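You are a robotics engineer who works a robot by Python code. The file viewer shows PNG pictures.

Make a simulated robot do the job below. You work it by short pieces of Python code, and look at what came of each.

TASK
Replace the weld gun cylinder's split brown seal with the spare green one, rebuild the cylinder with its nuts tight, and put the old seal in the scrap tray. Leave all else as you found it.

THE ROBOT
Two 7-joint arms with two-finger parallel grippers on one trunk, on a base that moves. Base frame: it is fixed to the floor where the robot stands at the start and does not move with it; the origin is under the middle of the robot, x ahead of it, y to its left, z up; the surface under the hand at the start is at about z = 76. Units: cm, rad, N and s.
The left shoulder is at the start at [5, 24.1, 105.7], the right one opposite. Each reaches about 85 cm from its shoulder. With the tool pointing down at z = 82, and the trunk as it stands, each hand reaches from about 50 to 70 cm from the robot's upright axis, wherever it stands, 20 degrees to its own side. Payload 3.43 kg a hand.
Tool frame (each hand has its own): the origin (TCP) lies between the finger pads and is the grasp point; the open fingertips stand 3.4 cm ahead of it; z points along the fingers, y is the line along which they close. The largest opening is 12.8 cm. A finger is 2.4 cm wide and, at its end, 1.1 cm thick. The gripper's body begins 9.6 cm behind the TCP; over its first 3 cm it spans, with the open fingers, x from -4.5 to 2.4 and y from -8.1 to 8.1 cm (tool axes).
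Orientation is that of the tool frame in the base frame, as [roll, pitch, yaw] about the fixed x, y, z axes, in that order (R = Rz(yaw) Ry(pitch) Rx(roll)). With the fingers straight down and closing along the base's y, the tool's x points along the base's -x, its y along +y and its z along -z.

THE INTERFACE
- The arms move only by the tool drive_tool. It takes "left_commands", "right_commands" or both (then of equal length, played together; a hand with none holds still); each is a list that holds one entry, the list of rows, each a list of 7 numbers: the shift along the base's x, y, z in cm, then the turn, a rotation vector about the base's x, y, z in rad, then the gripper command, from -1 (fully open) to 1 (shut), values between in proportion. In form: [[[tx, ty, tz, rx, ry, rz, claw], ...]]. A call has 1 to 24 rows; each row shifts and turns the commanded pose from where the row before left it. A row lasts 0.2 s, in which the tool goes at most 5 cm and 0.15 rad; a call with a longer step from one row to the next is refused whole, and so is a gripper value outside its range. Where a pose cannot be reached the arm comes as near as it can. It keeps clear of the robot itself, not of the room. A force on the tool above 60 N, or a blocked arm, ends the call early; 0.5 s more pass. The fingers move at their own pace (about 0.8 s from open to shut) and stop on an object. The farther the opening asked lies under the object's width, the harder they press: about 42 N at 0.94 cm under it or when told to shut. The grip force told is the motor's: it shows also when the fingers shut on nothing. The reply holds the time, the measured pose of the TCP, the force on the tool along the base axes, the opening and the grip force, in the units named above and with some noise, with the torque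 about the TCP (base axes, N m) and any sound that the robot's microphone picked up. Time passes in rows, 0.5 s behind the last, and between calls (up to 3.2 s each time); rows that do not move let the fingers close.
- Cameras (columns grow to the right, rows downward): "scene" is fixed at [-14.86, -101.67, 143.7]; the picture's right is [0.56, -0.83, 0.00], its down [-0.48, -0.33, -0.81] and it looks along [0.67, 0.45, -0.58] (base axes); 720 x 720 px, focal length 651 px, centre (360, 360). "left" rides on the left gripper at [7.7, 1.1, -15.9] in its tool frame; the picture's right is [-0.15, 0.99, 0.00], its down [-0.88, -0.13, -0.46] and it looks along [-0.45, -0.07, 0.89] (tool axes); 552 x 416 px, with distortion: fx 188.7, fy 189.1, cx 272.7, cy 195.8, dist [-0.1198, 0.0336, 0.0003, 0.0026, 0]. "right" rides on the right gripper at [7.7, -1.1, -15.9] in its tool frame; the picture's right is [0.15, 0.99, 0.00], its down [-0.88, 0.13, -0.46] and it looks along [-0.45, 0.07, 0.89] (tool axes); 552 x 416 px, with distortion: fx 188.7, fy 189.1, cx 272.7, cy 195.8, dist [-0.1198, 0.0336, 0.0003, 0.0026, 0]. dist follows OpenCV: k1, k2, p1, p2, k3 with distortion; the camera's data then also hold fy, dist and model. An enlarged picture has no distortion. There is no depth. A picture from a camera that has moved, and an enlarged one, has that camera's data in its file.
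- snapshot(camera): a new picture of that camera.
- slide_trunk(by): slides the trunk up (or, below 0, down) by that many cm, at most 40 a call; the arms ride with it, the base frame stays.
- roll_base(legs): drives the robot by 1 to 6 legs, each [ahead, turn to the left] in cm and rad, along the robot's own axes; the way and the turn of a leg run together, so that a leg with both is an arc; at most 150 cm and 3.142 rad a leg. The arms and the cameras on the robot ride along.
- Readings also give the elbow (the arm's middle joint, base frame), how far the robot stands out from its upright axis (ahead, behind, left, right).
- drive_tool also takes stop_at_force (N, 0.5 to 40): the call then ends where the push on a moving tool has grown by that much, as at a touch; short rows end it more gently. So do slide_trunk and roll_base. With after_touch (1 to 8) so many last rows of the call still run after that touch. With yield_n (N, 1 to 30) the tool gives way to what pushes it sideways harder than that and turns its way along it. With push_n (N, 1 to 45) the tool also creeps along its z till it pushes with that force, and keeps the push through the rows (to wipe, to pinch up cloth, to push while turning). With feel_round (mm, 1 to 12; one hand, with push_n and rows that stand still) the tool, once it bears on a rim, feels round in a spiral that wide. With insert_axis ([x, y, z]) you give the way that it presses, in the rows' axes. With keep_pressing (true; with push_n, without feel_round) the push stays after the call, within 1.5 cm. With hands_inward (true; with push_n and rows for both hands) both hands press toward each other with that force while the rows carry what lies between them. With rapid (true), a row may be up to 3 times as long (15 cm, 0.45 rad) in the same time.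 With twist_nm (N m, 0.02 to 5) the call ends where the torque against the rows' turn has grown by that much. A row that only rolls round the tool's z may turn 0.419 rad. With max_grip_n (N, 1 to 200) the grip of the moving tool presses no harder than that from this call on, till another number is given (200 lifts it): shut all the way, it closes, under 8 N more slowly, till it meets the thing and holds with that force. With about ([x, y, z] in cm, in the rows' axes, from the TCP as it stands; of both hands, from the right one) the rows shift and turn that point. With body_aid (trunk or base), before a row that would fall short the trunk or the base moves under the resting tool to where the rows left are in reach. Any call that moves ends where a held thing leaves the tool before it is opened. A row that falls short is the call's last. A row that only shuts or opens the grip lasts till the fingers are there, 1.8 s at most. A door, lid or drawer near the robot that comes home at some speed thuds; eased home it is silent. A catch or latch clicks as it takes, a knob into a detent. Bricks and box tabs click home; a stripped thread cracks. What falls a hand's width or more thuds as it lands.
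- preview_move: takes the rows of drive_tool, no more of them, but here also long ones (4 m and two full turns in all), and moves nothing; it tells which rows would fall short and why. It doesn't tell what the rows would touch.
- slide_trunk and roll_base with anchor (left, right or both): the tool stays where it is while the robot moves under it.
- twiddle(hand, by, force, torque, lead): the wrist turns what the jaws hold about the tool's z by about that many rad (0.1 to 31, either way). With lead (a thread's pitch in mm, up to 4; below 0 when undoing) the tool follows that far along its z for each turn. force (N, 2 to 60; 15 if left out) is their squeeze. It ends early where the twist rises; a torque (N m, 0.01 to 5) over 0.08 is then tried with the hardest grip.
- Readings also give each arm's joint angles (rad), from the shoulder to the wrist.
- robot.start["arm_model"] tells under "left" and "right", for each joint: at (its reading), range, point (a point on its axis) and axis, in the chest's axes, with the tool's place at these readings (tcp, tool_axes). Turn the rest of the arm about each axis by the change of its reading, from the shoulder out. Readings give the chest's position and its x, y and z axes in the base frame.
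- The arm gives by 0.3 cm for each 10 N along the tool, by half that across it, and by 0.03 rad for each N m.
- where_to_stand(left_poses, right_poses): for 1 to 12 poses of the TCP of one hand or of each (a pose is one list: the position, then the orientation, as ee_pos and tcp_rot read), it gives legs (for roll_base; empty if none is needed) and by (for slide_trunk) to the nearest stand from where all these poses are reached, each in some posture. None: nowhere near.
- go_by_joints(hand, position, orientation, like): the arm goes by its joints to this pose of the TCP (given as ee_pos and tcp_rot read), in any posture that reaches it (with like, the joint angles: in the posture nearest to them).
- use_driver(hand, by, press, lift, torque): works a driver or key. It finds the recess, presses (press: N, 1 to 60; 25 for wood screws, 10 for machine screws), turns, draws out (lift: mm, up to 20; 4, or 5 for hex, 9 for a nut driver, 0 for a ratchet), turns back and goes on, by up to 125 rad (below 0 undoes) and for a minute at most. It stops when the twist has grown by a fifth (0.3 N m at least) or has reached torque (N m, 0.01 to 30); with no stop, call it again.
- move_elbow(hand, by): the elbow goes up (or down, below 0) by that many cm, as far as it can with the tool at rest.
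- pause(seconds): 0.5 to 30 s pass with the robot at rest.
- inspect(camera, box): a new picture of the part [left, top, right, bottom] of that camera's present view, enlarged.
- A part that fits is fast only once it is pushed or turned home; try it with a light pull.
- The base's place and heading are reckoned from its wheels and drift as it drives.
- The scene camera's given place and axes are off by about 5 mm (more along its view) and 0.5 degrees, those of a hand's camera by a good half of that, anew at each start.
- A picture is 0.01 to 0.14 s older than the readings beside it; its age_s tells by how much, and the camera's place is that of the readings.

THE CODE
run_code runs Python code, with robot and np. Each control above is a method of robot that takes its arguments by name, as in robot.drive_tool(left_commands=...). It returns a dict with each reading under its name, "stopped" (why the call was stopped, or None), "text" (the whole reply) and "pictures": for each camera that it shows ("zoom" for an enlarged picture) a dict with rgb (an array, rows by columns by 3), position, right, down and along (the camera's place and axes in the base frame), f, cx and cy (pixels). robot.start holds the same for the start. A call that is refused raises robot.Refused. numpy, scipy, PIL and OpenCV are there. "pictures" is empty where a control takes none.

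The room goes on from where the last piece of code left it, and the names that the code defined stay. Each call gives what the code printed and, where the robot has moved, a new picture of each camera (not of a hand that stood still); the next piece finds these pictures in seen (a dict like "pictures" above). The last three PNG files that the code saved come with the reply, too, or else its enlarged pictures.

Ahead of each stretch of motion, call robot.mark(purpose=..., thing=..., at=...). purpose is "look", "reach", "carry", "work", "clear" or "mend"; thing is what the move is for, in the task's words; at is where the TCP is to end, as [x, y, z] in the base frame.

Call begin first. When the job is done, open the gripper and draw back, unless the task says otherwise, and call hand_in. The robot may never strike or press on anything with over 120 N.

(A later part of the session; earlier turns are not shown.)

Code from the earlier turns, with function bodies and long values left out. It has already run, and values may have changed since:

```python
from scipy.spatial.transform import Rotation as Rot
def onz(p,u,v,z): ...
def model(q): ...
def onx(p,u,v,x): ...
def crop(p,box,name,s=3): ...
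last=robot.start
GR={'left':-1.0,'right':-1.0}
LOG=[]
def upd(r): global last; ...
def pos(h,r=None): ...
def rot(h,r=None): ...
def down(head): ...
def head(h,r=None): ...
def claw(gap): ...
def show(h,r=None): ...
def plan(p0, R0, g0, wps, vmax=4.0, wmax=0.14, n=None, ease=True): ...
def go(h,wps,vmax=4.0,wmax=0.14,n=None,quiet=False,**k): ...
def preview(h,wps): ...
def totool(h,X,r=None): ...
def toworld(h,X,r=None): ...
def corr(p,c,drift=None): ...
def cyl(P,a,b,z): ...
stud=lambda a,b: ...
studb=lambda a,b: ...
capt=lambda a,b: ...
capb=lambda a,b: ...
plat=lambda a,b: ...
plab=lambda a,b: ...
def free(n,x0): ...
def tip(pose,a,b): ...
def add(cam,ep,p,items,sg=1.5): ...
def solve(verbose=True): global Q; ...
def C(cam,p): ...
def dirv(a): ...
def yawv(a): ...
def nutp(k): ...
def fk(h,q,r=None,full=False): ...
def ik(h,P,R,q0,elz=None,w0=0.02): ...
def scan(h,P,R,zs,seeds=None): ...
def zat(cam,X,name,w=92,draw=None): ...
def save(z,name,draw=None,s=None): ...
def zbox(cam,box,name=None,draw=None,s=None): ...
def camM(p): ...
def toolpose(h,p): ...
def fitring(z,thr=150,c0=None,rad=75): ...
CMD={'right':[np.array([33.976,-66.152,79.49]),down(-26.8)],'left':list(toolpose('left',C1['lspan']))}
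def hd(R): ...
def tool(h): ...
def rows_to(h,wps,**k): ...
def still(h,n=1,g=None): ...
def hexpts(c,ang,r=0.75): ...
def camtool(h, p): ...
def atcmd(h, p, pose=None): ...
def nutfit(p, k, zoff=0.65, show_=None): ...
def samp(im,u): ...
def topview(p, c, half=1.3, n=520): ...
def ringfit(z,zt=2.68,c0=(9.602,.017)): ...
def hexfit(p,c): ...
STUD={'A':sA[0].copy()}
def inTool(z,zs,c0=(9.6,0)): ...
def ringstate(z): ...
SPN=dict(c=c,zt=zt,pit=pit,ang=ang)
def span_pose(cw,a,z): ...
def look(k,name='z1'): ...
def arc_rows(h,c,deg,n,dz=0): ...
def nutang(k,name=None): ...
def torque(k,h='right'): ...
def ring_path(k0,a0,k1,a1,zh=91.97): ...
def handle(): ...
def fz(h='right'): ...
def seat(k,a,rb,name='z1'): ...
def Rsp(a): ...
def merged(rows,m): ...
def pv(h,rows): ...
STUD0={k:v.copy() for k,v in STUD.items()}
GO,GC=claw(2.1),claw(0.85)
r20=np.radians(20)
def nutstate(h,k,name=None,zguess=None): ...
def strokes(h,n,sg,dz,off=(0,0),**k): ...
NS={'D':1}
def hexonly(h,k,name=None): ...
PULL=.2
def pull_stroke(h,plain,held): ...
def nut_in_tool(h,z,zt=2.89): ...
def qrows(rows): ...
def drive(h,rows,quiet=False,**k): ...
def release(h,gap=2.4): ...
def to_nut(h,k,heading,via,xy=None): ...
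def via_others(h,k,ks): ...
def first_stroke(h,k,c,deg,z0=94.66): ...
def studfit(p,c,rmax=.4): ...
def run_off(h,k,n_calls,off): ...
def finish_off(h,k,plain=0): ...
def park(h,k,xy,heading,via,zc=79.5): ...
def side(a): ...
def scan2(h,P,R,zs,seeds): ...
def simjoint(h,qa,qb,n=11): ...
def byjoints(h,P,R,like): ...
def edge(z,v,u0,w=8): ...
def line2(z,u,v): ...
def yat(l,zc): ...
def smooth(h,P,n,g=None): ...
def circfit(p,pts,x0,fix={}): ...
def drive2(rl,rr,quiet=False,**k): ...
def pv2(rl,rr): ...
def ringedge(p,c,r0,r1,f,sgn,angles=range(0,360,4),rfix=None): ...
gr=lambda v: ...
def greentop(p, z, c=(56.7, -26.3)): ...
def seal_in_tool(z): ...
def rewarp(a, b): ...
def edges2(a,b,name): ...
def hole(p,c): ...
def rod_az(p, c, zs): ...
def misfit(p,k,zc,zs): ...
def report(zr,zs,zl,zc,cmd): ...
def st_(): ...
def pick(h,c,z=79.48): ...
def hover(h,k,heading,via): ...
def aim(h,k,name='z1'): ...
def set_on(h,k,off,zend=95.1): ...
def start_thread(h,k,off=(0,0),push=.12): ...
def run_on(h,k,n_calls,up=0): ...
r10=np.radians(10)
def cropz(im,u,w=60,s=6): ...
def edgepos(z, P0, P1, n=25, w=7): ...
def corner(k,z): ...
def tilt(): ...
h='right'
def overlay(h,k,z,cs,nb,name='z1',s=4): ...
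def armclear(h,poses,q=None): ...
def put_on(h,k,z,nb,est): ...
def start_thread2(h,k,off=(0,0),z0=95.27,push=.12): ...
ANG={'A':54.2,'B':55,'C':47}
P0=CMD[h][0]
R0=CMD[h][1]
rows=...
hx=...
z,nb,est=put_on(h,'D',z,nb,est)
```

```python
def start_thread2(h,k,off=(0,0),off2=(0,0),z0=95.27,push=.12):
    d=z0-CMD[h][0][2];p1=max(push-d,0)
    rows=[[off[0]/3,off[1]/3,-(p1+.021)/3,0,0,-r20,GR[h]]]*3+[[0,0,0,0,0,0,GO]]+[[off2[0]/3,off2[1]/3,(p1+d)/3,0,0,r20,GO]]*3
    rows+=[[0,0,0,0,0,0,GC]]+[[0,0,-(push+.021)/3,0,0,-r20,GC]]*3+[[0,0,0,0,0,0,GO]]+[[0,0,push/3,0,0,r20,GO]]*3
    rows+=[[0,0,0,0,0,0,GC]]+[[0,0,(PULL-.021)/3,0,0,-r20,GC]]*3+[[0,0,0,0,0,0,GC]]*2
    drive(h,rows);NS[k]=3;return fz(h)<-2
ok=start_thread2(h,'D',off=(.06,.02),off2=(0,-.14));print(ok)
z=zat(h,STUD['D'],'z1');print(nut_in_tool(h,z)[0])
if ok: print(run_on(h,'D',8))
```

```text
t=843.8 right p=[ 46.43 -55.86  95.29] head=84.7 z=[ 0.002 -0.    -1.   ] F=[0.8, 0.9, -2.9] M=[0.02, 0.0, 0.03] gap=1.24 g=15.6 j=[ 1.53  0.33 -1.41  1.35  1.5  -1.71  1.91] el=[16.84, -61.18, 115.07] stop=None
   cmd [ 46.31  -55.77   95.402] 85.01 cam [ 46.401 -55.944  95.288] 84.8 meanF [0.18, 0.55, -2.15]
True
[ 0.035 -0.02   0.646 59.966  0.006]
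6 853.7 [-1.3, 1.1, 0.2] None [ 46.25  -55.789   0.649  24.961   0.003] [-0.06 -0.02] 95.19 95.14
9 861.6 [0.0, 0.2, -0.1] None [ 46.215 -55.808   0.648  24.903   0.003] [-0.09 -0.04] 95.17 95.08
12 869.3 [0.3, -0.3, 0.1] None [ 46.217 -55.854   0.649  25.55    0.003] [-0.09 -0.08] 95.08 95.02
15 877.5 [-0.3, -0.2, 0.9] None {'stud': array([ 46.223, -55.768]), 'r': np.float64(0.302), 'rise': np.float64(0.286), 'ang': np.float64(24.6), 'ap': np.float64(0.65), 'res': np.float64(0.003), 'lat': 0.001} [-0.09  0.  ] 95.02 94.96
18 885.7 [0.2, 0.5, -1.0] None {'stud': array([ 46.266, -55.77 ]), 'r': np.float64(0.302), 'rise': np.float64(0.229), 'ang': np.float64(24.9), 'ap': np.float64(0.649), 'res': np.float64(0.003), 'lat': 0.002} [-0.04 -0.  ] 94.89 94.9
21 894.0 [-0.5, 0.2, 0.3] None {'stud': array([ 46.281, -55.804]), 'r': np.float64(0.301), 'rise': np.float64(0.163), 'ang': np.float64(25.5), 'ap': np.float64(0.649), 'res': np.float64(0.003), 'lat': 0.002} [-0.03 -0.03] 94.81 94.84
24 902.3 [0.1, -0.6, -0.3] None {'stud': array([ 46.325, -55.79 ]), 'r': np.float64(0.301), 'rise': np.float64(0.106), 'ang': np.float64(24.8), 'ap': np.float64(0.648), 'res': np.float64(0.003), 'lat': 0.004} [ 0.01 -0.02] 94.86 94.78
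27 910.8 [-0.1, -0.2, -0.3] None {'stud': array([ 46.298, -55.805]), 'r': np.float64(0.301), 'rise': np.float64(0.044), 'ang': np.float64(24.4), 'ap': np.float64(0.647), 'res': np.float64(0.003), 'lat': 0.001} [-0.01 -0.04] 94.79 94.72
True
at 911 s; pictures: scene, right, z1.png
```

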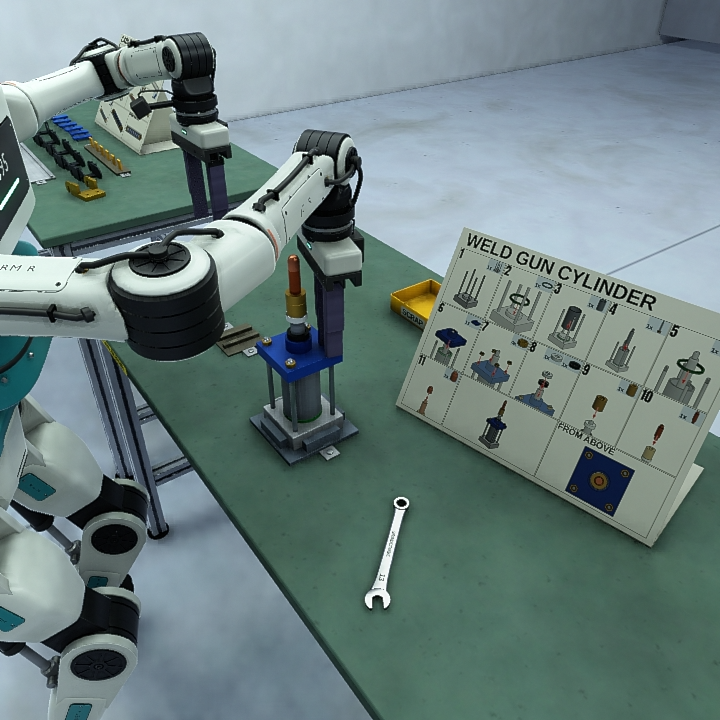

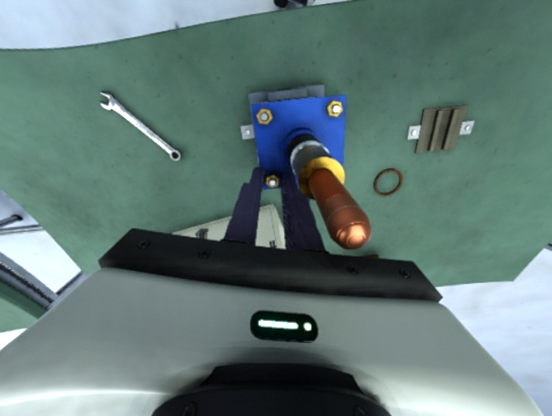

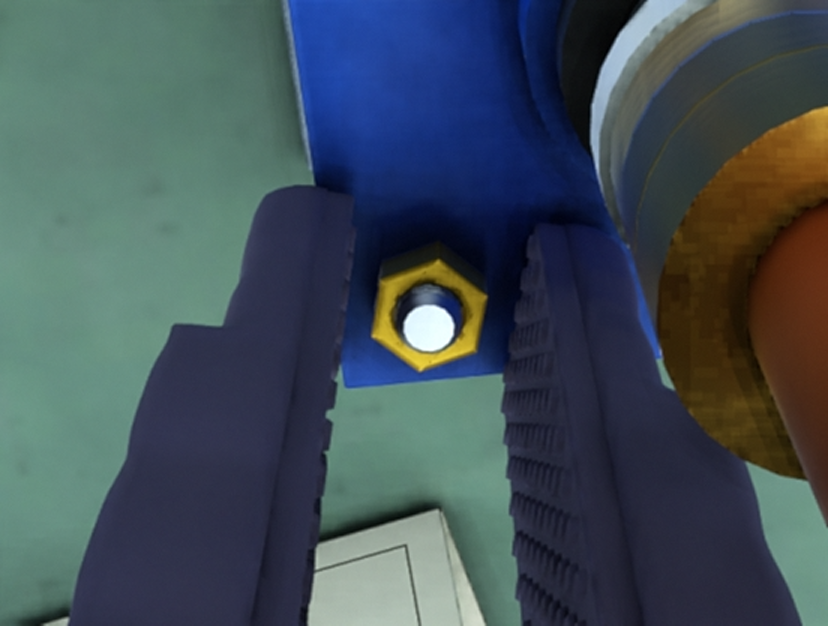

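```python
strokes(h,2,-1,-.0208);NS['D']=29
for i in range(2):
    drive(h,[[0,0,0,0,0,0,GC]]+[[0,0,-.003,0,0,-r10,GC]]*6+[[0,0,0,0,0,0,GC]],twist_nm=0.12)
    if last['stopped']: break
    NS['D']+=1
    if i==0:
        drive(h,[[0,0,0,0,0,0,GO]]+[[0,0,0,0,0,r20,GO]]*3,quiet=True);print(nutstate(h,'D'))
print(NS,tilt())
z=zat(h,STUD['D'],'z1');print(nut_in_tool(h,z)[0])
```

```text
t=918.8 right p=[ 46.54 -55.8   94.64] head=84.1 z=[-0.002  0.003 -1.   ] F=[0.5, 1.0, -0.5] M=[0.02, 0.03, 0.05] gap=1.23 g=14.6 j=[ 1.55  0.32 -1.44  1.34  1.52 -1.69  1.91] el=[17.27, -60.99, 115.15] stop=None
   cmd [ 46.31  -55.77   94.662] 85.01 cam [ 46.36  -55.678  94.703] 84.35 meanF None
{'stud': array([ 46.372, -55.783]), 'r': np.float64(0.302), 'rise': np.float64(-0.019), 'ang': np.float64(25.0), 'ap': np.float64(0.651), 'res': np.float64(0.003), 'lat': 0.003}
t=921.9 right p=[ 46.35 -55.94  94.75] head=131.6 z=[ 0.001  0.002 -1.   ] F=[0.2, 0.9, 1.0] M=[0.01, 0.01, -0.12] gap=1.24 g=14.6 j=[ 1.53  0.33 -1.42  1.35  1.5  -1.69  1.09] el=[16.95, -61.28, 114.62] stop=stopped in row 4 (right hand): the torque grew by the amount asked; the commanded pose is now the measured one
   cmd [ 46.31  -55.77   94.659] 131.73 cam [ 46.348 -55.884  94.718] 131.68 meanF None
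{'D': 30, 'C': 30, 'B': 29.5, 'A': 30} {'far edge near C': np.float64(-0.68), 'far edge near D': np.float64(-0.42), 'AD low near A': np.float64(-0.45), 'AD low near D': np.float64(-0.14), 'AB low near A': np.float64(-0.45), 'AB low near B': np.float64(-0.82)}
[-0.028 -0.019  0.647  0.258  0.007]
at 922 s; pictures: scene, right, z1.png
```

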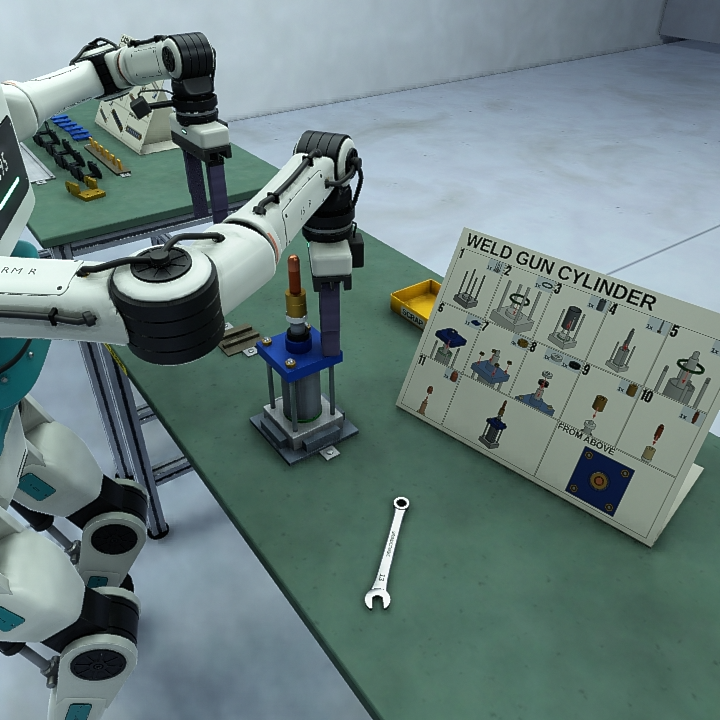

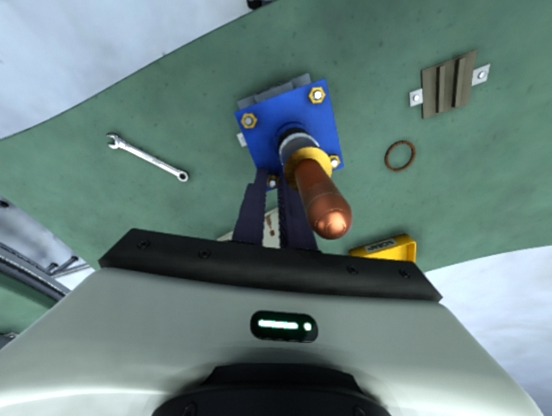

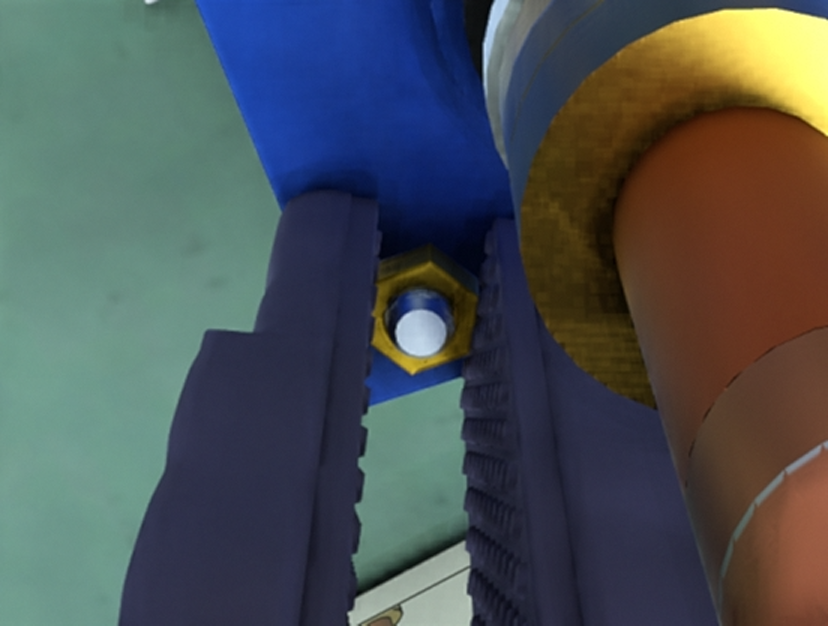

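```python
ANG['D']=11.5
for r in LOG:
    if r['time_s']>130: break
    P=np.array(r['right_ee_pos']);R=Rot.from_euler('xyz',r['right_tcp_rot'])
    ringp=P+R.apply([9.5,0,2]);k=min('ABCD',key=lambda k:np.linalg.norm(ringp[:2]-STUD0[k][:2]))
    if np.linalg.norm(ringp[:2]-STUD0[k][:2])<.6:
        F=np.array(r.get('right_mean force',r['right_force']));M=np.array(r['right_moment']);d=(P-STUD0[k])/100
        print(r['time_s'],k,'handle',round((hd(R)-180)%360,1),'z',P[2],'T',round(M[2]+d[0]*F[1]-d[1]*F[0],2),'F',F,'M',M,'j7',r['right_joint angles'][6],(r['stopped'] or '')[:70])
zs=zat('scene',[32,-75,76.5],'z1',w=135)
```

```text
18.9 A handle 160.1 z 95.99 T 0.02 F [ 0.4 -0.2 -1.4] M [0.06 0.02 0.02] j7 -2.201 
20.2 A handle 159.3 z 94.71 T -0.02 F [-0.6  0.6  2. ] M [-0.06 -0.14  0.01] j7 -2.19 
20.8 A handle 159.4 z 95.14 T 0.05 F [-0.5 -0.2 -0.7] M [ 0.03 -0.02  0.01] j7 -2.187 
21.7 A handle 159.4 z 95.4 T 0.02 F [ 0.4 -0.1  0.8] M [-0.01 -0.07  0.02] j7 -2.22 
22.8 A handle 159.4 z 95.25 T -0.03 F [ 0.03  0.07 -0.97] M [ 0.02  0.03 -0.02] j7 -2.213 
24.2 A handle 159.4 z 94.71 T -0.03 F [ 0.22  0.06 -0.75] M [-0.02  0.01 -0.02] j7 -2.215 
25.1 A handle 162.2 z 94.72 T 0.04 F [ 0.27 -0.25  0.24] M [-0.03 -0.08  0.03] j7 -2.272 
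26.0 A handle 164.8 z 94.68 T -0.62 F [ 0.16  2.59 -1.26] M [-0.03 -0.05 -0.38] j7 -2.332 
26.9 A handle 167.3 z 94.6 T -1.05 F [ 1.98  4.63 -0.67] M [ 0.07 -0.17 -0.58] j7 -2.391 
27.8 A handle 170.6 z 94.72 T -1.01 F [ 0.47  5.43 -0.27] M [ 0.14 -0.2  -0.5 ] j7 -2.459 
28.7 A handle 173.7 z 94.76 T -0.86 F [ 0.52  4.99 -0.06] M [ 0.08 -0.13 -0.39] j7 -2.534 
29.8 A handle 182.8 z 94.71 T -0.41 F [ 0.93  1.42 -0.44] M [ 0.06 -0.01 -0.28] j7 -2.737 
31.0 A handle 192.3 z 94.72 T -0.07 F [ 0.39  0.55 -1.65] M [ 0.    0.01 -0.03] j7 -2.946 
34.3 B handle 129.8 z 95.48 T -0.01 F [-0.15  0.27 -0.66] M [ 0.01  0.   -0.01] j7 -1.442 
35.2 B handle 129.4 z 95.35 T -0.04 F [0.74 0.43 1.06] M [-0.09 -0.12  0.04] j7 -1.438 
36.1 B handle 129.2 z 95.27 T 0.02 F [0.09 0.02 0.45] M [-0.11 -0.08  0.03] j7 -1.44 
37.0 B handle 128.6 z 95.46 T -0.05 F [ 0.34 -0.2   1.01] M [-0.13 -0.1  -0.04] j7 -1.429 
38.6 B handle 128.6 z 94.83 T 0.07 F [-0.57  0.45  1.55] M [-0.12 -0.13  0.06] j7 -1.431 
40.7 B handle 100.0 z 95.5 T 0.0 F [-0.06  0.31 -0.65] M [0.04 0.01 0.  ] j7 -1.002 
42.0 B handle 100.0 z 95.2 T 0.0 F [ 0.1  -0.05 -0.54] M [0.02 0.03 0.01] j7 -1.005 
43.4 B handle 100.0 z 94.83 T 0.01 F [-0.25  1.11 -0.05] M [-0.06  0.    0.  ] j7 -1.005 stopped in row 5 (right hand): the force on the tool changed by as muc
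46.8 B handle 135.1 z 94.72 T -0.06 F [ 0.27  0.24 -0.44] M [-0.02 -0.02 -0.03] j7 -1.602 
49.5 C handle 99.6 z 95.62 T -0.0 F [-0.12  0.24 -0.63] M [ 0.01  0.01 -0.01] j7 -1.192 
50.8 C handle 99.6 z 95.22 T 0.0 F [ 0.2   0.05 -0.3 ] M [ 0.01 -0.02  0.02] j7 -1.187 
51.7 C handle 99.8 z 94.85 T -0.05 F [ 1.26  0.83 -0.17] M [ 0.01 -0.03  0.08] j7 -1.189 
54.6 C handle 134.7 z 94.89 T -0.05 F [ 2.15 -0.81 -1.2 ] M [ 0.   -0.03  0.04] j7 -1.77 
64.0 D handle 219.9 z 95.52 T -0.03 F [ 0.04  0.2  -0.98] M [ 0.02  0.02 -0.02] j7 2.635 
65.3 D handle 219.9 z 95.24 T -0.01 F [-0.24 -0.24 -1.07] M [-0.04 -0.01 -0.01] j7 2.635 
66.2 D handle 219.9 z 94.7 T -0.04 F [-0.33  0.16 -0.47] M [ 0.01  0.03 -0.01] j7 2.637 
69.5 D handle 267.0 z 94.95 T -0.07 F [-1.19  0.12 -1.47] M [-0.03  0.02  0.04] j7 1.698
at 922 s; pictures: z1.png
```

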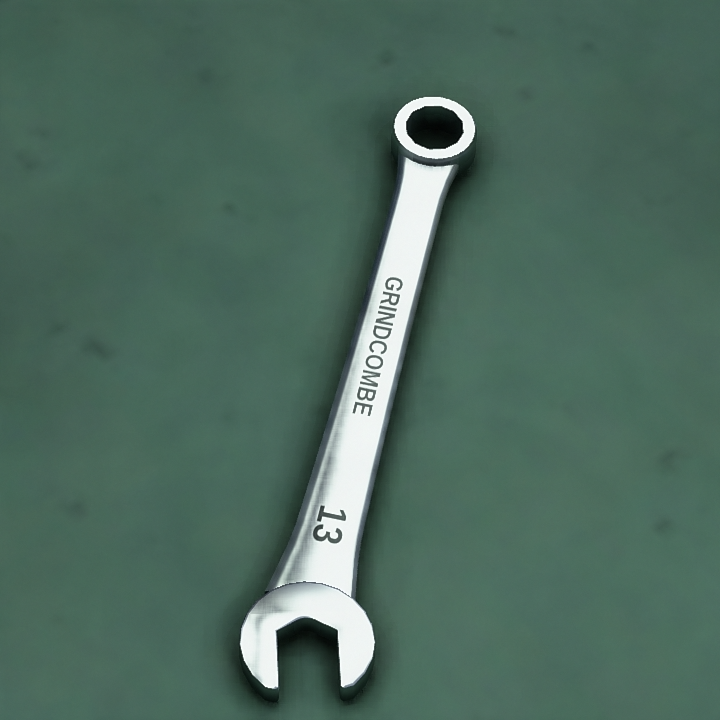

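```python
pc=C('scene',zs);rg=onz(pc,435,126,76.79);oe=onz(pc,307,648,76.55);print(rg,oe,np.linalg.norm(rg-oe),np.degrees(np.arctan2(*(rg-oe)[1::-1])))
for r in LOG:
    if 69<r['time_s']<80 or r['time_s']<18: print(r['time_s'],r['right_ee_pos'],np.round(np.degrees(r['right_tcp_rot']),1),r['right_finger_gap'],r['right_force'],r['right_joint angles'][6])
ha=np.degrees(np.arctan2(*(rg-oe)[1::-1]));gp=rg-9.6*dirv(ha);print(gp)
robot.mark(purpose='reach',thing='spanner',at=[gp[0],gp[1],79.5])
P0=CMD[h][0];R0=CMD[h][1]
rows=[[0,0,0,0,0,0,GO],[0,0,.9,0,0,0,GO]]+plan(P0+[0,0,.9],R0,GO,[([P0[0],P0[1]-.2,97.4],down(128),None),([43,-63,97],down(100),claw(3.2)),([33,-73.5,89],down(40),None),([gp[0],gp[1],84.5],down(ha),None),([gp[0],gp[1],81.5],None,None)],vmax=3.6)+still(h,2,claw(3.2))
SPR=rows;print(pv(h,rows))
```

```text
[ 39.124 -72.698  76.79 ] [ 24.84  -78.133  76.55 ] 15.285198797559465 20.831978484686253
1.8 [29.29, -41.58, 104.88] [-180.     0.   179.9] 12.8 [0.5, 0.2, -0.4] 0.6
4.0 [29.38, -41.58, 105.03] [-180.     0.   179.9] 12.8 [-0.2, 0.4, -0.1] 0.6
7.8 [6.45, -63.71, 104.88] [180.    0.1 136. ] 12.8 [-0.3, -0.4, -1.4] 0.6
12.9 [34.13, -65.9, 85.42] [-180.     0.   -26.4] 12.8 [0.1, -0.4, 0.3] -2.655
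14.2 [34.19, -66.37, 80.19] [-179.9    0.2  -26.8] 3.41 [-0.5, 0.4, 0.3] -2.681
15.0 [33.83, -66.26, 79.49] [180.    0.1 -26.8] 3.41 [1.4, 0.1, -0.8] -2.681
16.3 [34.14, -66.08, 79.46] [179.8  -0.3 -26.8] 1.33 [-0.4, -0.1, -0.2] -2.665
69.5 [45.91, -65.0, 94.95] [180.    8.9  87. ] 1.33 [-1.2, -0.4, -0.5] 1.698
72.3 [30.01, -76.23, 82.19] [-179.7    0.1   19.8] 1.33 [-0.6, 0.2, -2.3] 2.48
74.4 [30.23, -75.83, 79.46] [-180.     0.6   19.8] 1.33 [0.5, 0.2, 4.3] 2.473
75.5 [30.03, -76.03, 79.51] [-179.7    0.    19.9] 2.64 [0.1, 1.8, 0.4] 2.47
78.4 [46.53, -55.81, 96.15] [179.9   0.1  84.1] 2.32 [0.0, -0.4, 0.3] 1.918
[ 30.151 -76.112  76.79 ]
every row is in reach
True
at 922 s; pictures: scene
```

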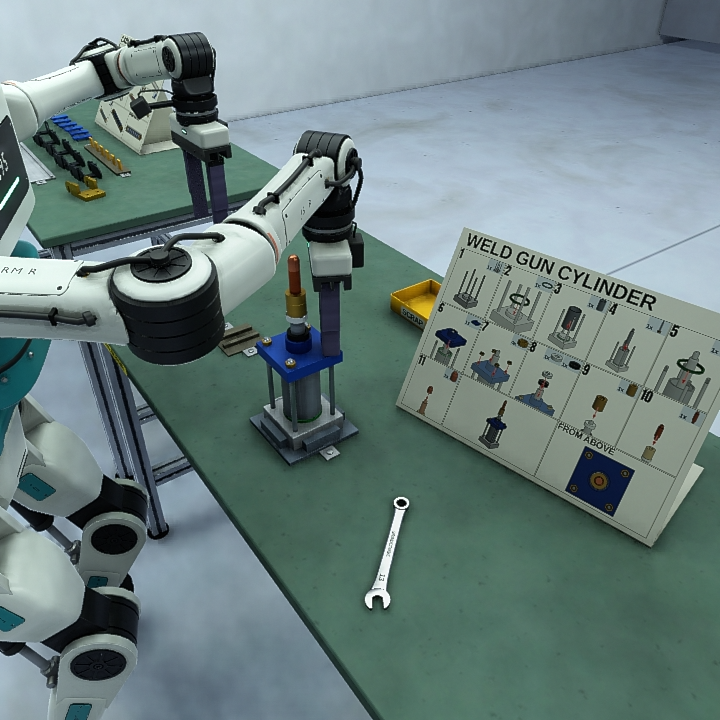

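```python
drive(h,SPR)
z=zat(h,rg,'z1');ct=camtool(h,z);zt=CMD[h][0][2]-76.79
f=ringfit(z,zt,c0=(9.6,0));print(f,zt)
z2=zat(h,[gp[0],gp[1],76.5],'z2',draw=None)
```

```text
t=926.2 right p=[ 30.05 -76.12  81.56] head=21.3 z=[ 0.006  0.002 -1.   ] F=[-0.3, 0.4, 0.5] M=[0.02, -0.02, 0.0] gap=3.16 g=0.1 j=[ 1.27  0.8  -1.42  1.24  1.4  -1.44  2.44] el=[2.28, -64.57, 109.37] stop=None
   cmd [ 30.15  -76.11   81.499] 20.86 cam [ 30.125 -76.107  81.607] 21.23 meanF [-0.01, 0.15, -0.38]
[ 9.719 -0.014  0.722  0.595  0.002] 4.709249999999344
at 926 s; pictures: scene, right, z1.png, z2.png
```

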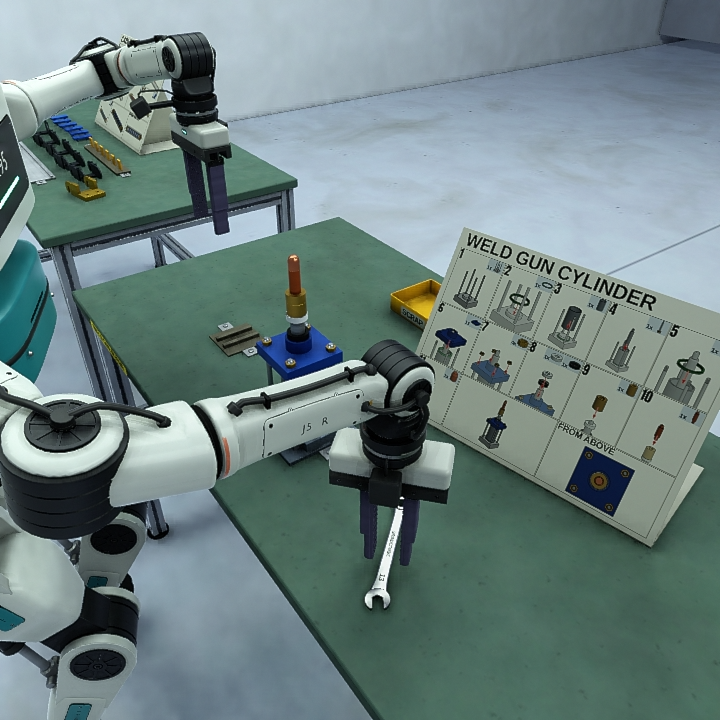

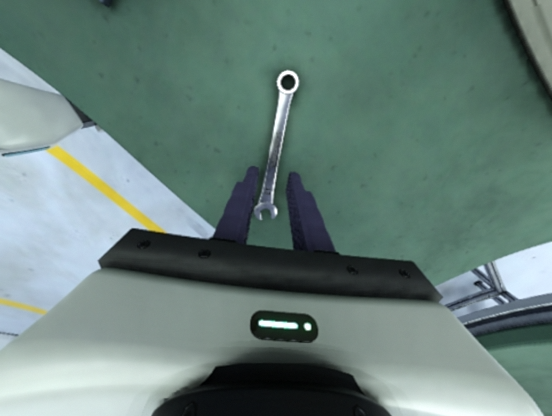

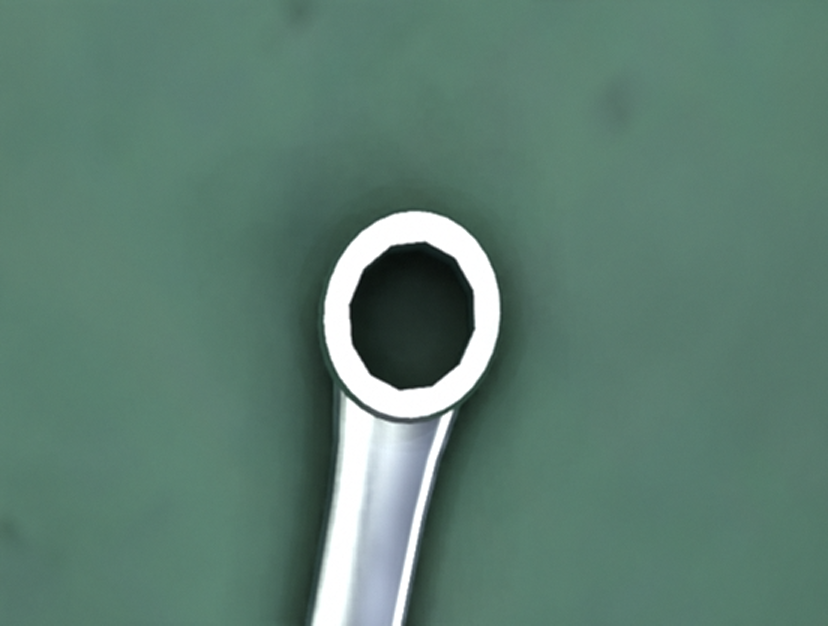

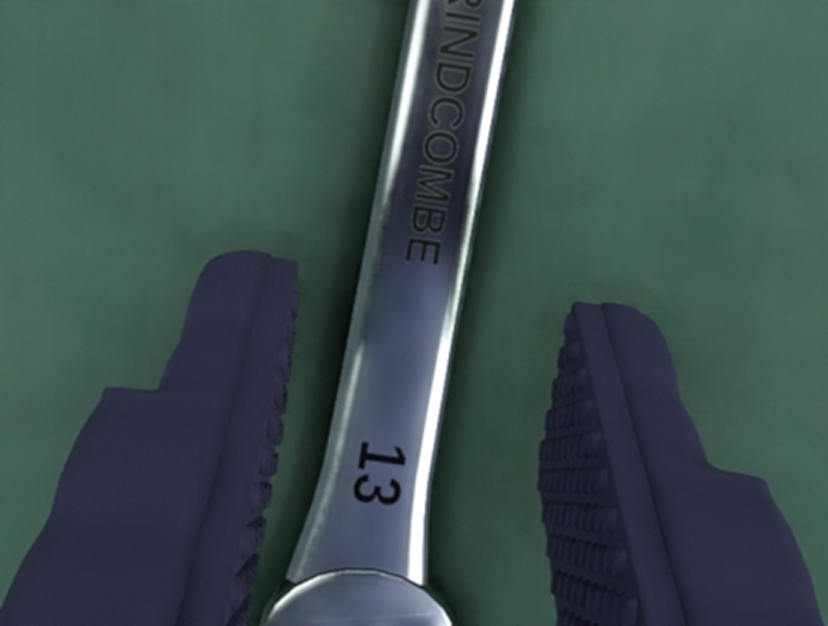

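```python
d=CMD[h][1].apply([.1,-.02,0]);dz=79.48-CMD[h][0][2];g=claw(2.4)
drive(h,[[d[0],d[1],dz*.55,0,0,-.005,g],[0,0,dz*.33,0,0,0,g],[0,0,dz*.12,0,0,0,g],[0,0,0,0,0,0,1],[0,0,0,0,0,0,1]])
z=zat(h,rg,'z1');c,zt,pit,ang=ringstate(z);print(c,zt,np.degrees(pit),ang);SPN.update(c=c,zt=zt,pit=pit,ang=ang)
```

```text
t=927.8 right p=[ 30.3  -76.05  79.53] head=20.7 z=[ 0.004 -0.    -1.   ] F=[0.2, 0.1, 0.1] M=[0.01, -0.03, 0.02] gap=1.33 g=41.6 j=[ 1.24  0.78 -1.42  1.21  1.38 -1.4   2.44] el=[2.8, -64.31, 108.66] stop=None
   cmd [ 30.24  -76.06   79.479] 20.57 cam [ 30.164 -76.017  79.54 ] 20.85 meanF [-0.36, -0.23, 0.05]
[ 9.552 -0.05 ] 2.7193448672115395 -0.23482303621861678 -0.6639117359005442
at 928 s; pictures: scene, right, z1.png
```

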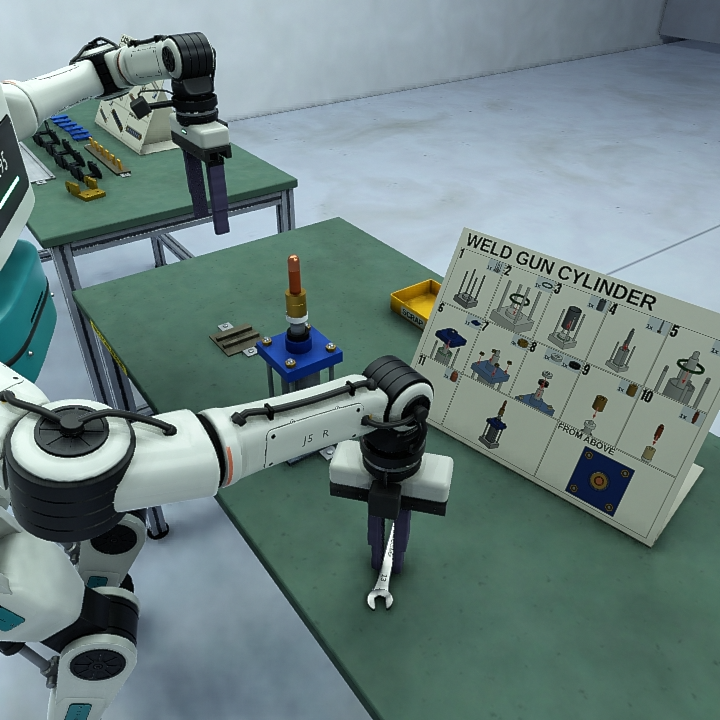

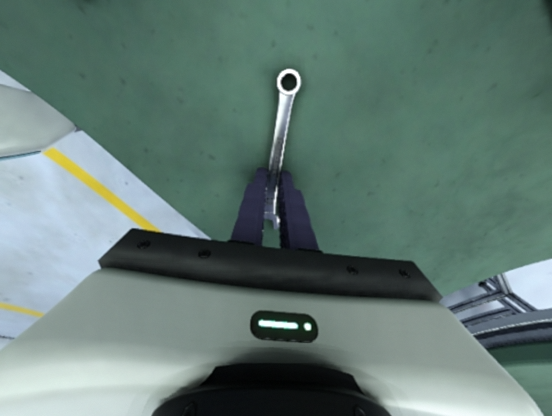

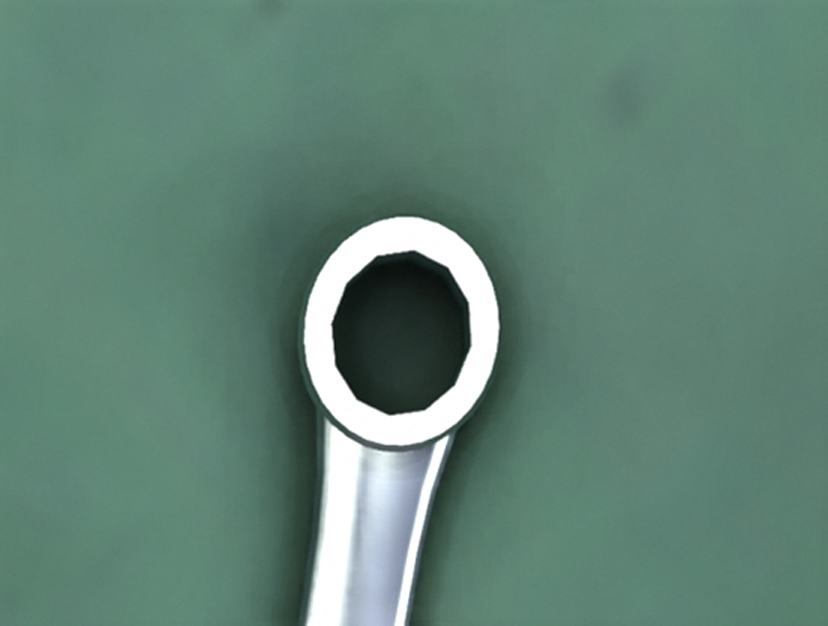

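```python
STUD['D']=np.array([46.33,-55.80,Q['zs']]);a=251.5
Pd,Rd=span_pose(STUD['D'],a,92.05);robot.mark(purpose='carry',thing='spanner to nut D',at=list(Pd))
w=[([30.4,-76,84],None,None),([35.5,-71.8,95],down(40),None),(*span_pose(STUD['D'],a,93.4),None)]
rows=rows_to(h,w,vmax=3.3)+plan(w[-1][0],w[-1][1],1,[(Pd,Rd,None)],vmax=.5,ease=False)+still(h,3)
if pv(h,rows):
    drive(h,rows);z,rb,hx=look('D')
```

```text
every row is in reach
t=931.3 right p=[ 43.24 -64.78  95.58] head=70.8 z=[ 0.006  0.006 -1.   ] F=[-0.1, 0.2, -0.9] M=[-0.02, -0.01, -0.03] gap=1.33 g=42.2 j=[ 1.54  0.46 -1.38  1.23  1.49 -1.72  1.9 ] el=[13.11, -62.99, 115.09] stop=None
   cmd [ 43.24  -64.85   95.529] 70.82 cam [ 43.248 -64.886  95.701] 70.81 meanF [-0.01, -0.46, -0.94]
ring bottom [ 46.343 -55.807  92.088] pitch 0.02 ang -0.49 stud [ 46.343 -55.811  92.169] 0.3 off [ 0.    -0.004] hex [ 46.356 -55.799   0.623  11.727   0.007] F [-0.1, 0.2, -0.9] [-0.02, -0.01, -0.03]
at 931 s; pictures: scene, right, z1.png
```

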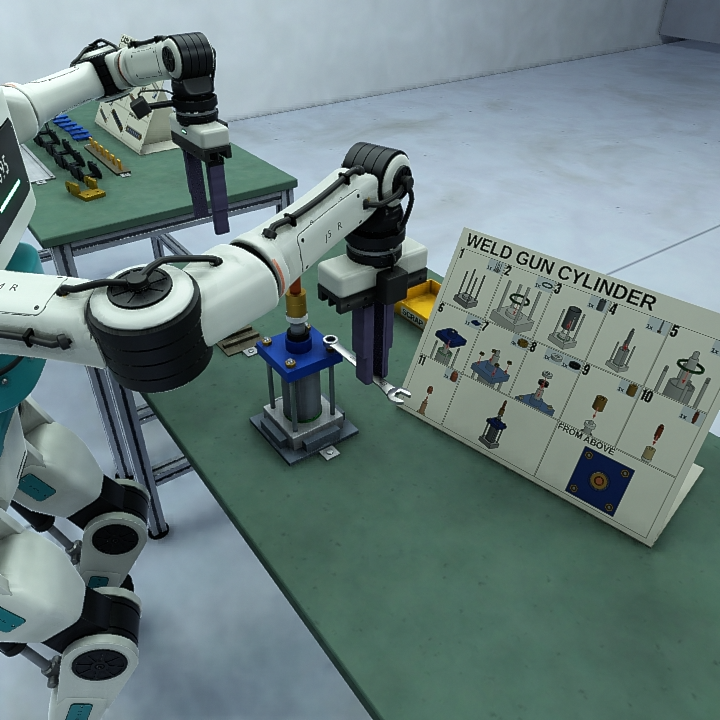

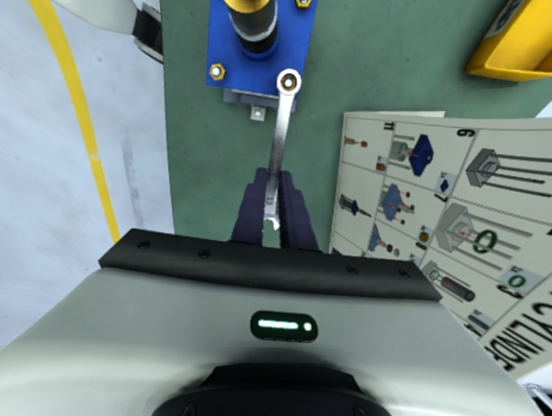

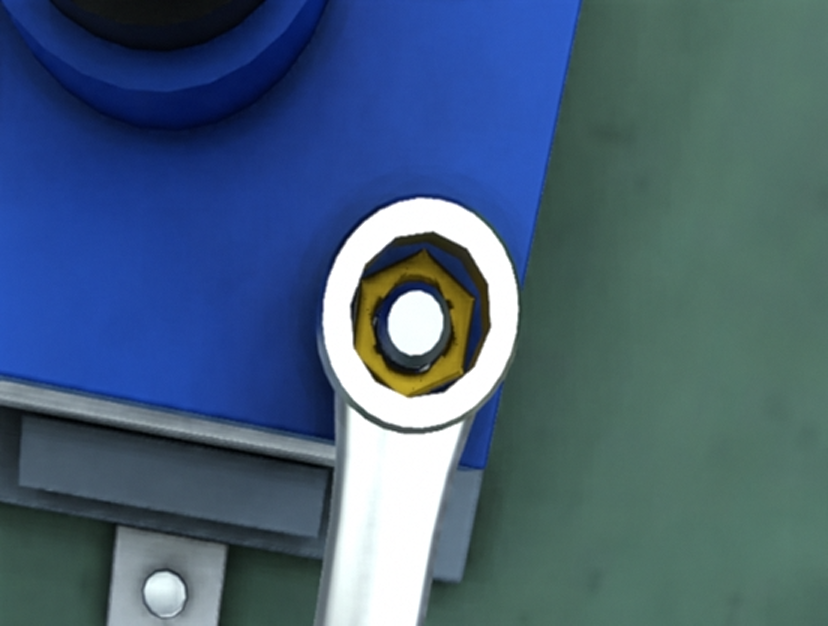

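```python
robot.mark(purpose='work',thing='tighten nut D with the spanner',at=list(span_pose(STUD['D'],218,91.35)[0]))
ok=seat('D',251.7,rb)
```

```text
ring bottom [ 46.345 -55.816  91.784] pitch 0.18 ang -0.75 stud [ 46.311 -55.769  92.169] 0.3 off [-0.034  0.047] hex [ 46.327 -55.777   0.621  11.434   0.01 ] F [-0.2, -0.2, 0.0] [-0.03, 0.01, 0.02]
   fz -0.71
ring bottom [ 46.349 -55.811  91.366] pitch 0.07 ang -1.06 stud [ 46.333 -55.791  92.169] 0.3 off [-0.015  0.021] hex [ 46.332 -55.808   0.618  10.93    0.006] F [-1.3, 1.2, -1.3] [0.08, 0.02, 0.11]
seated True None -0.2
at 934 s; pictures: scene, right, z1.png
```

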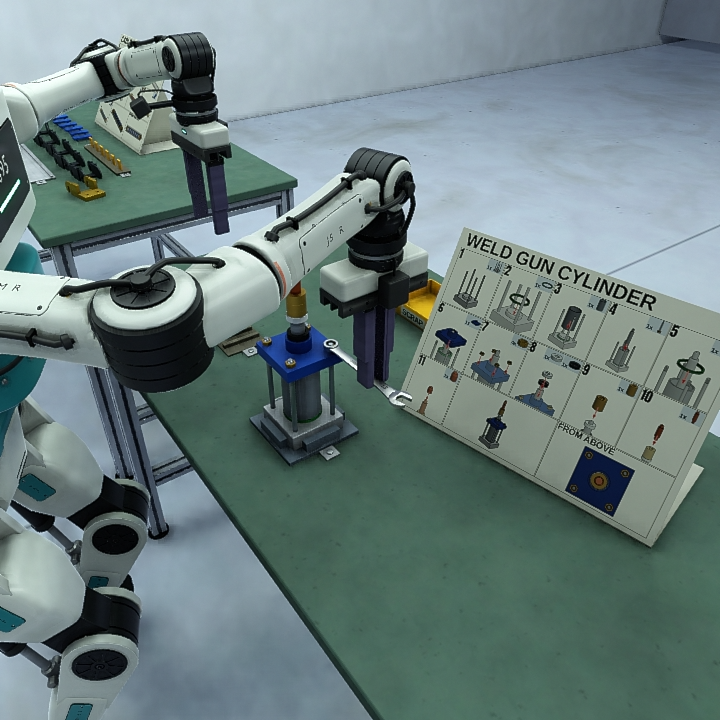

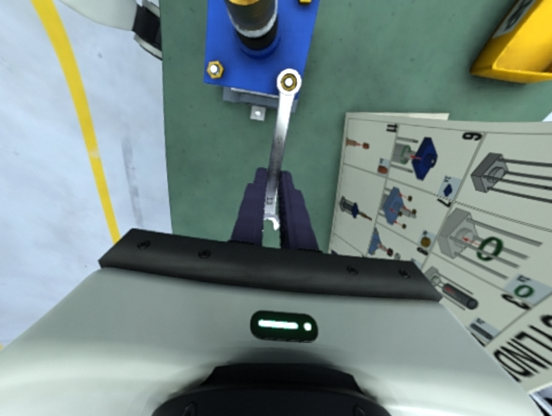

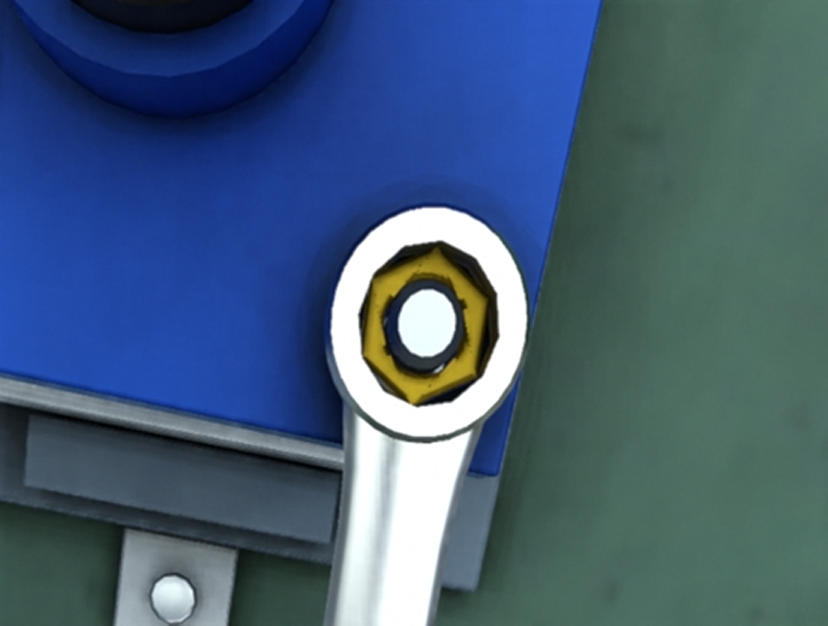

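```python
def turn(k,deg,n=None,**kw):
    n=n or max(2,int(np.ceil(abs(deg)/4.5)))
    drive('right',arc_rows('right',STUD[k],deg,n)+still('right',1),quiet=True,**kw)
    t=torque(k);print(k,'handle',round(handle(),1),'T',t,'F',last['right_force'],'M',last['right_moment'],'j7',last['right_joint angles'][6],last['stopped'],[l for l in last['text'].split('\n') if any(w in l.lower() for w in('sound','heard','crack','click'))]);return t
t=turn('D',-20);print(nutang('D'))
if t<.9: t=turn('D',-9);print(nutang('D','z1'))
```

```text
D handle 232.3 T 0.26 F [0.4, 0.6, 0.6] M [0.09, -0.09, 0.27] j7 2.328 None []
(np.float64(56.3), array([ 9.54, -0.07]), np.float64(-0.2), np.float64(-1.1))
D handle 223.3 T 0.31 F [2.7, 0.8, -0.1] M [-0.05, 0.02, 0.19] j7 2.52 None []
(np.float64(47.9), array([ 9.54, -0.08]), np.float64(-0.1), np.float64(-0.9))
at 936 s; pictures: scene, right, z1.png
```

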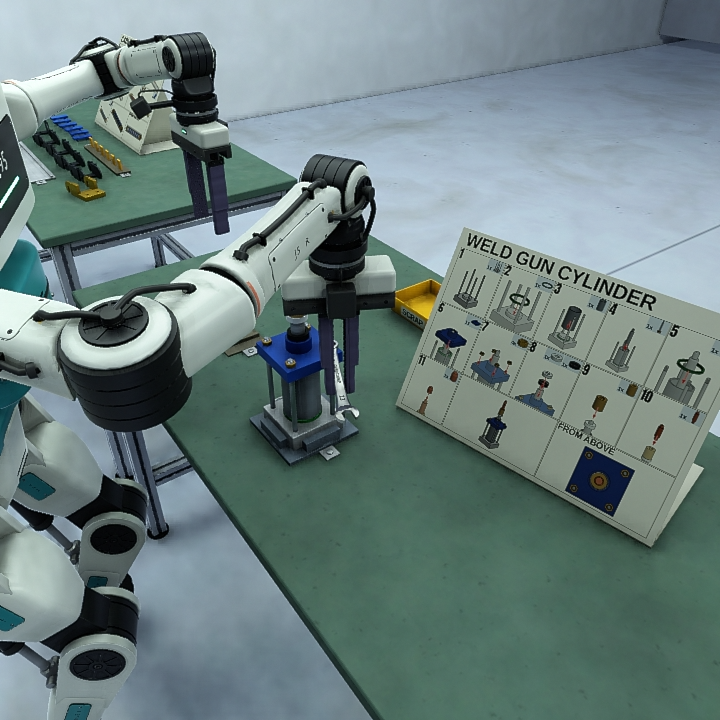

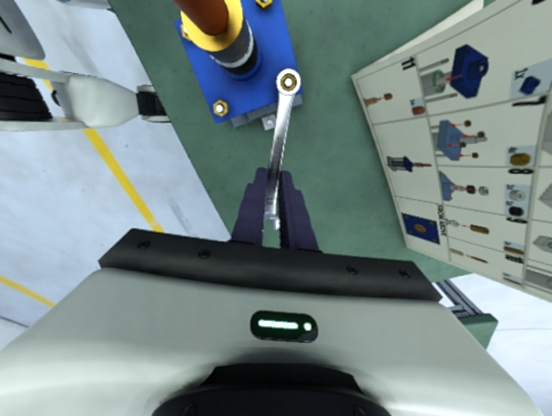

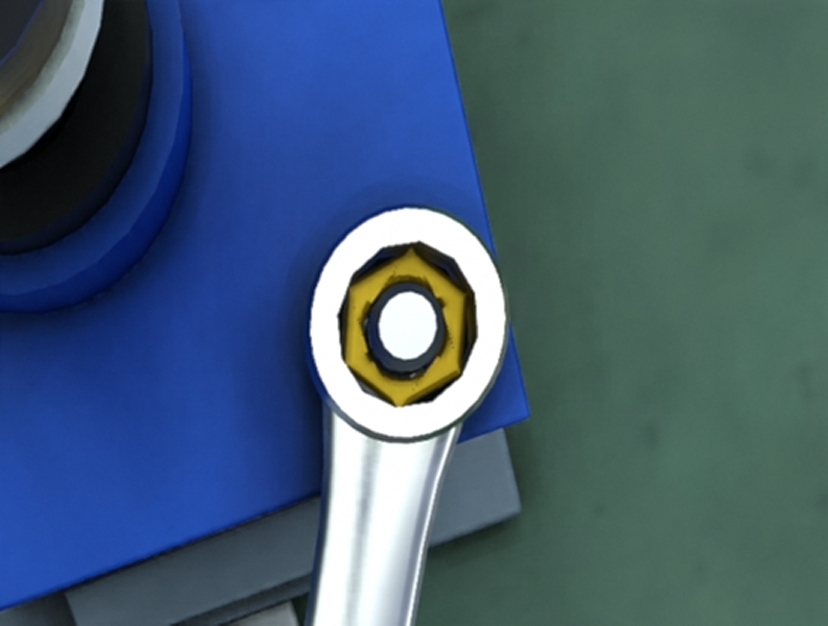

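```python
ANG['D']=47.9
STUD['B']=np.array([42.30,-47.45,Q['zs']])
r0=arc_rows(h,STUD['D'],3.5,1)
P1=CMD[h][0]+np.array(r0[0][:3]);R1=Rot.from_rotvec(r0[0][3:6])*CMD[h][1]
r1=[[0,0,.5,0,0,0,1],[0,0,.9,0,0,0,1]];P1=P1+[0,0,1.4]
Pb,Rb=span_pose(STUD['B'],115,92.05);Pb2,_=span_pose(STUD['B'],115,93.3)
w=[([P1[0]-1,P1[1],97],Rsp(-131),None),([31,-63,97],Rsp(-118),None),([27.5,-56,97],Rsp(-70),None),([28,-48,97],Rsp(0),None),([31.5,-41,97],Rsp(70),None),(Pb2,Rb,None)]
rows=r0+r1+plan(P1,R1,1,w,vmax=3,wmax=.145)+plan(Pb2,Rb,1,[(Pb,Rb,None)],vmax=.45,ease=False)+still(h,3)
print(len(rows))
robot.mark(purpose='carry',thing='spanner to nut B',at=list(Pb))
if pv(h,rows):
    drive(h,rows);z,rb,hx=look('B')
```

```text
42
every row is in reach
t=944.6 right p=[ 38.34 -38.73  95.65] head=-66.1 z=[ 0.003  0.005 -1.   ] F=[0.3, -0.4, -1.4] M=[0.02, -0.01, -0.04] gap=1.33 g=42.1 j=[ 1.52  0.29 -1.42  1.94  1.58 -1.71 -1.11] el=[17.94, -60.37, 114.77] stop=None
   cmd [ 38.4   -38.74   95.529] -66.07 cam [ 38.533 -38.833  95.628] -66.04 meanF [-0.16, 0.05, -0.89]
ring bottom [ 42.298 -47.447  91.988] pitch -0.3 ang -0.77 stud [ 42.441 -47.409  92.169] 0.3 off [0.143 0.038] hex [ 42.397 -47.443   0.603  53.846   0.012] F [0.3, -0.4, -1.4] [0.02, -0.01, -0.04]
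at 945 s; pictures: scene, right, z1.png
```

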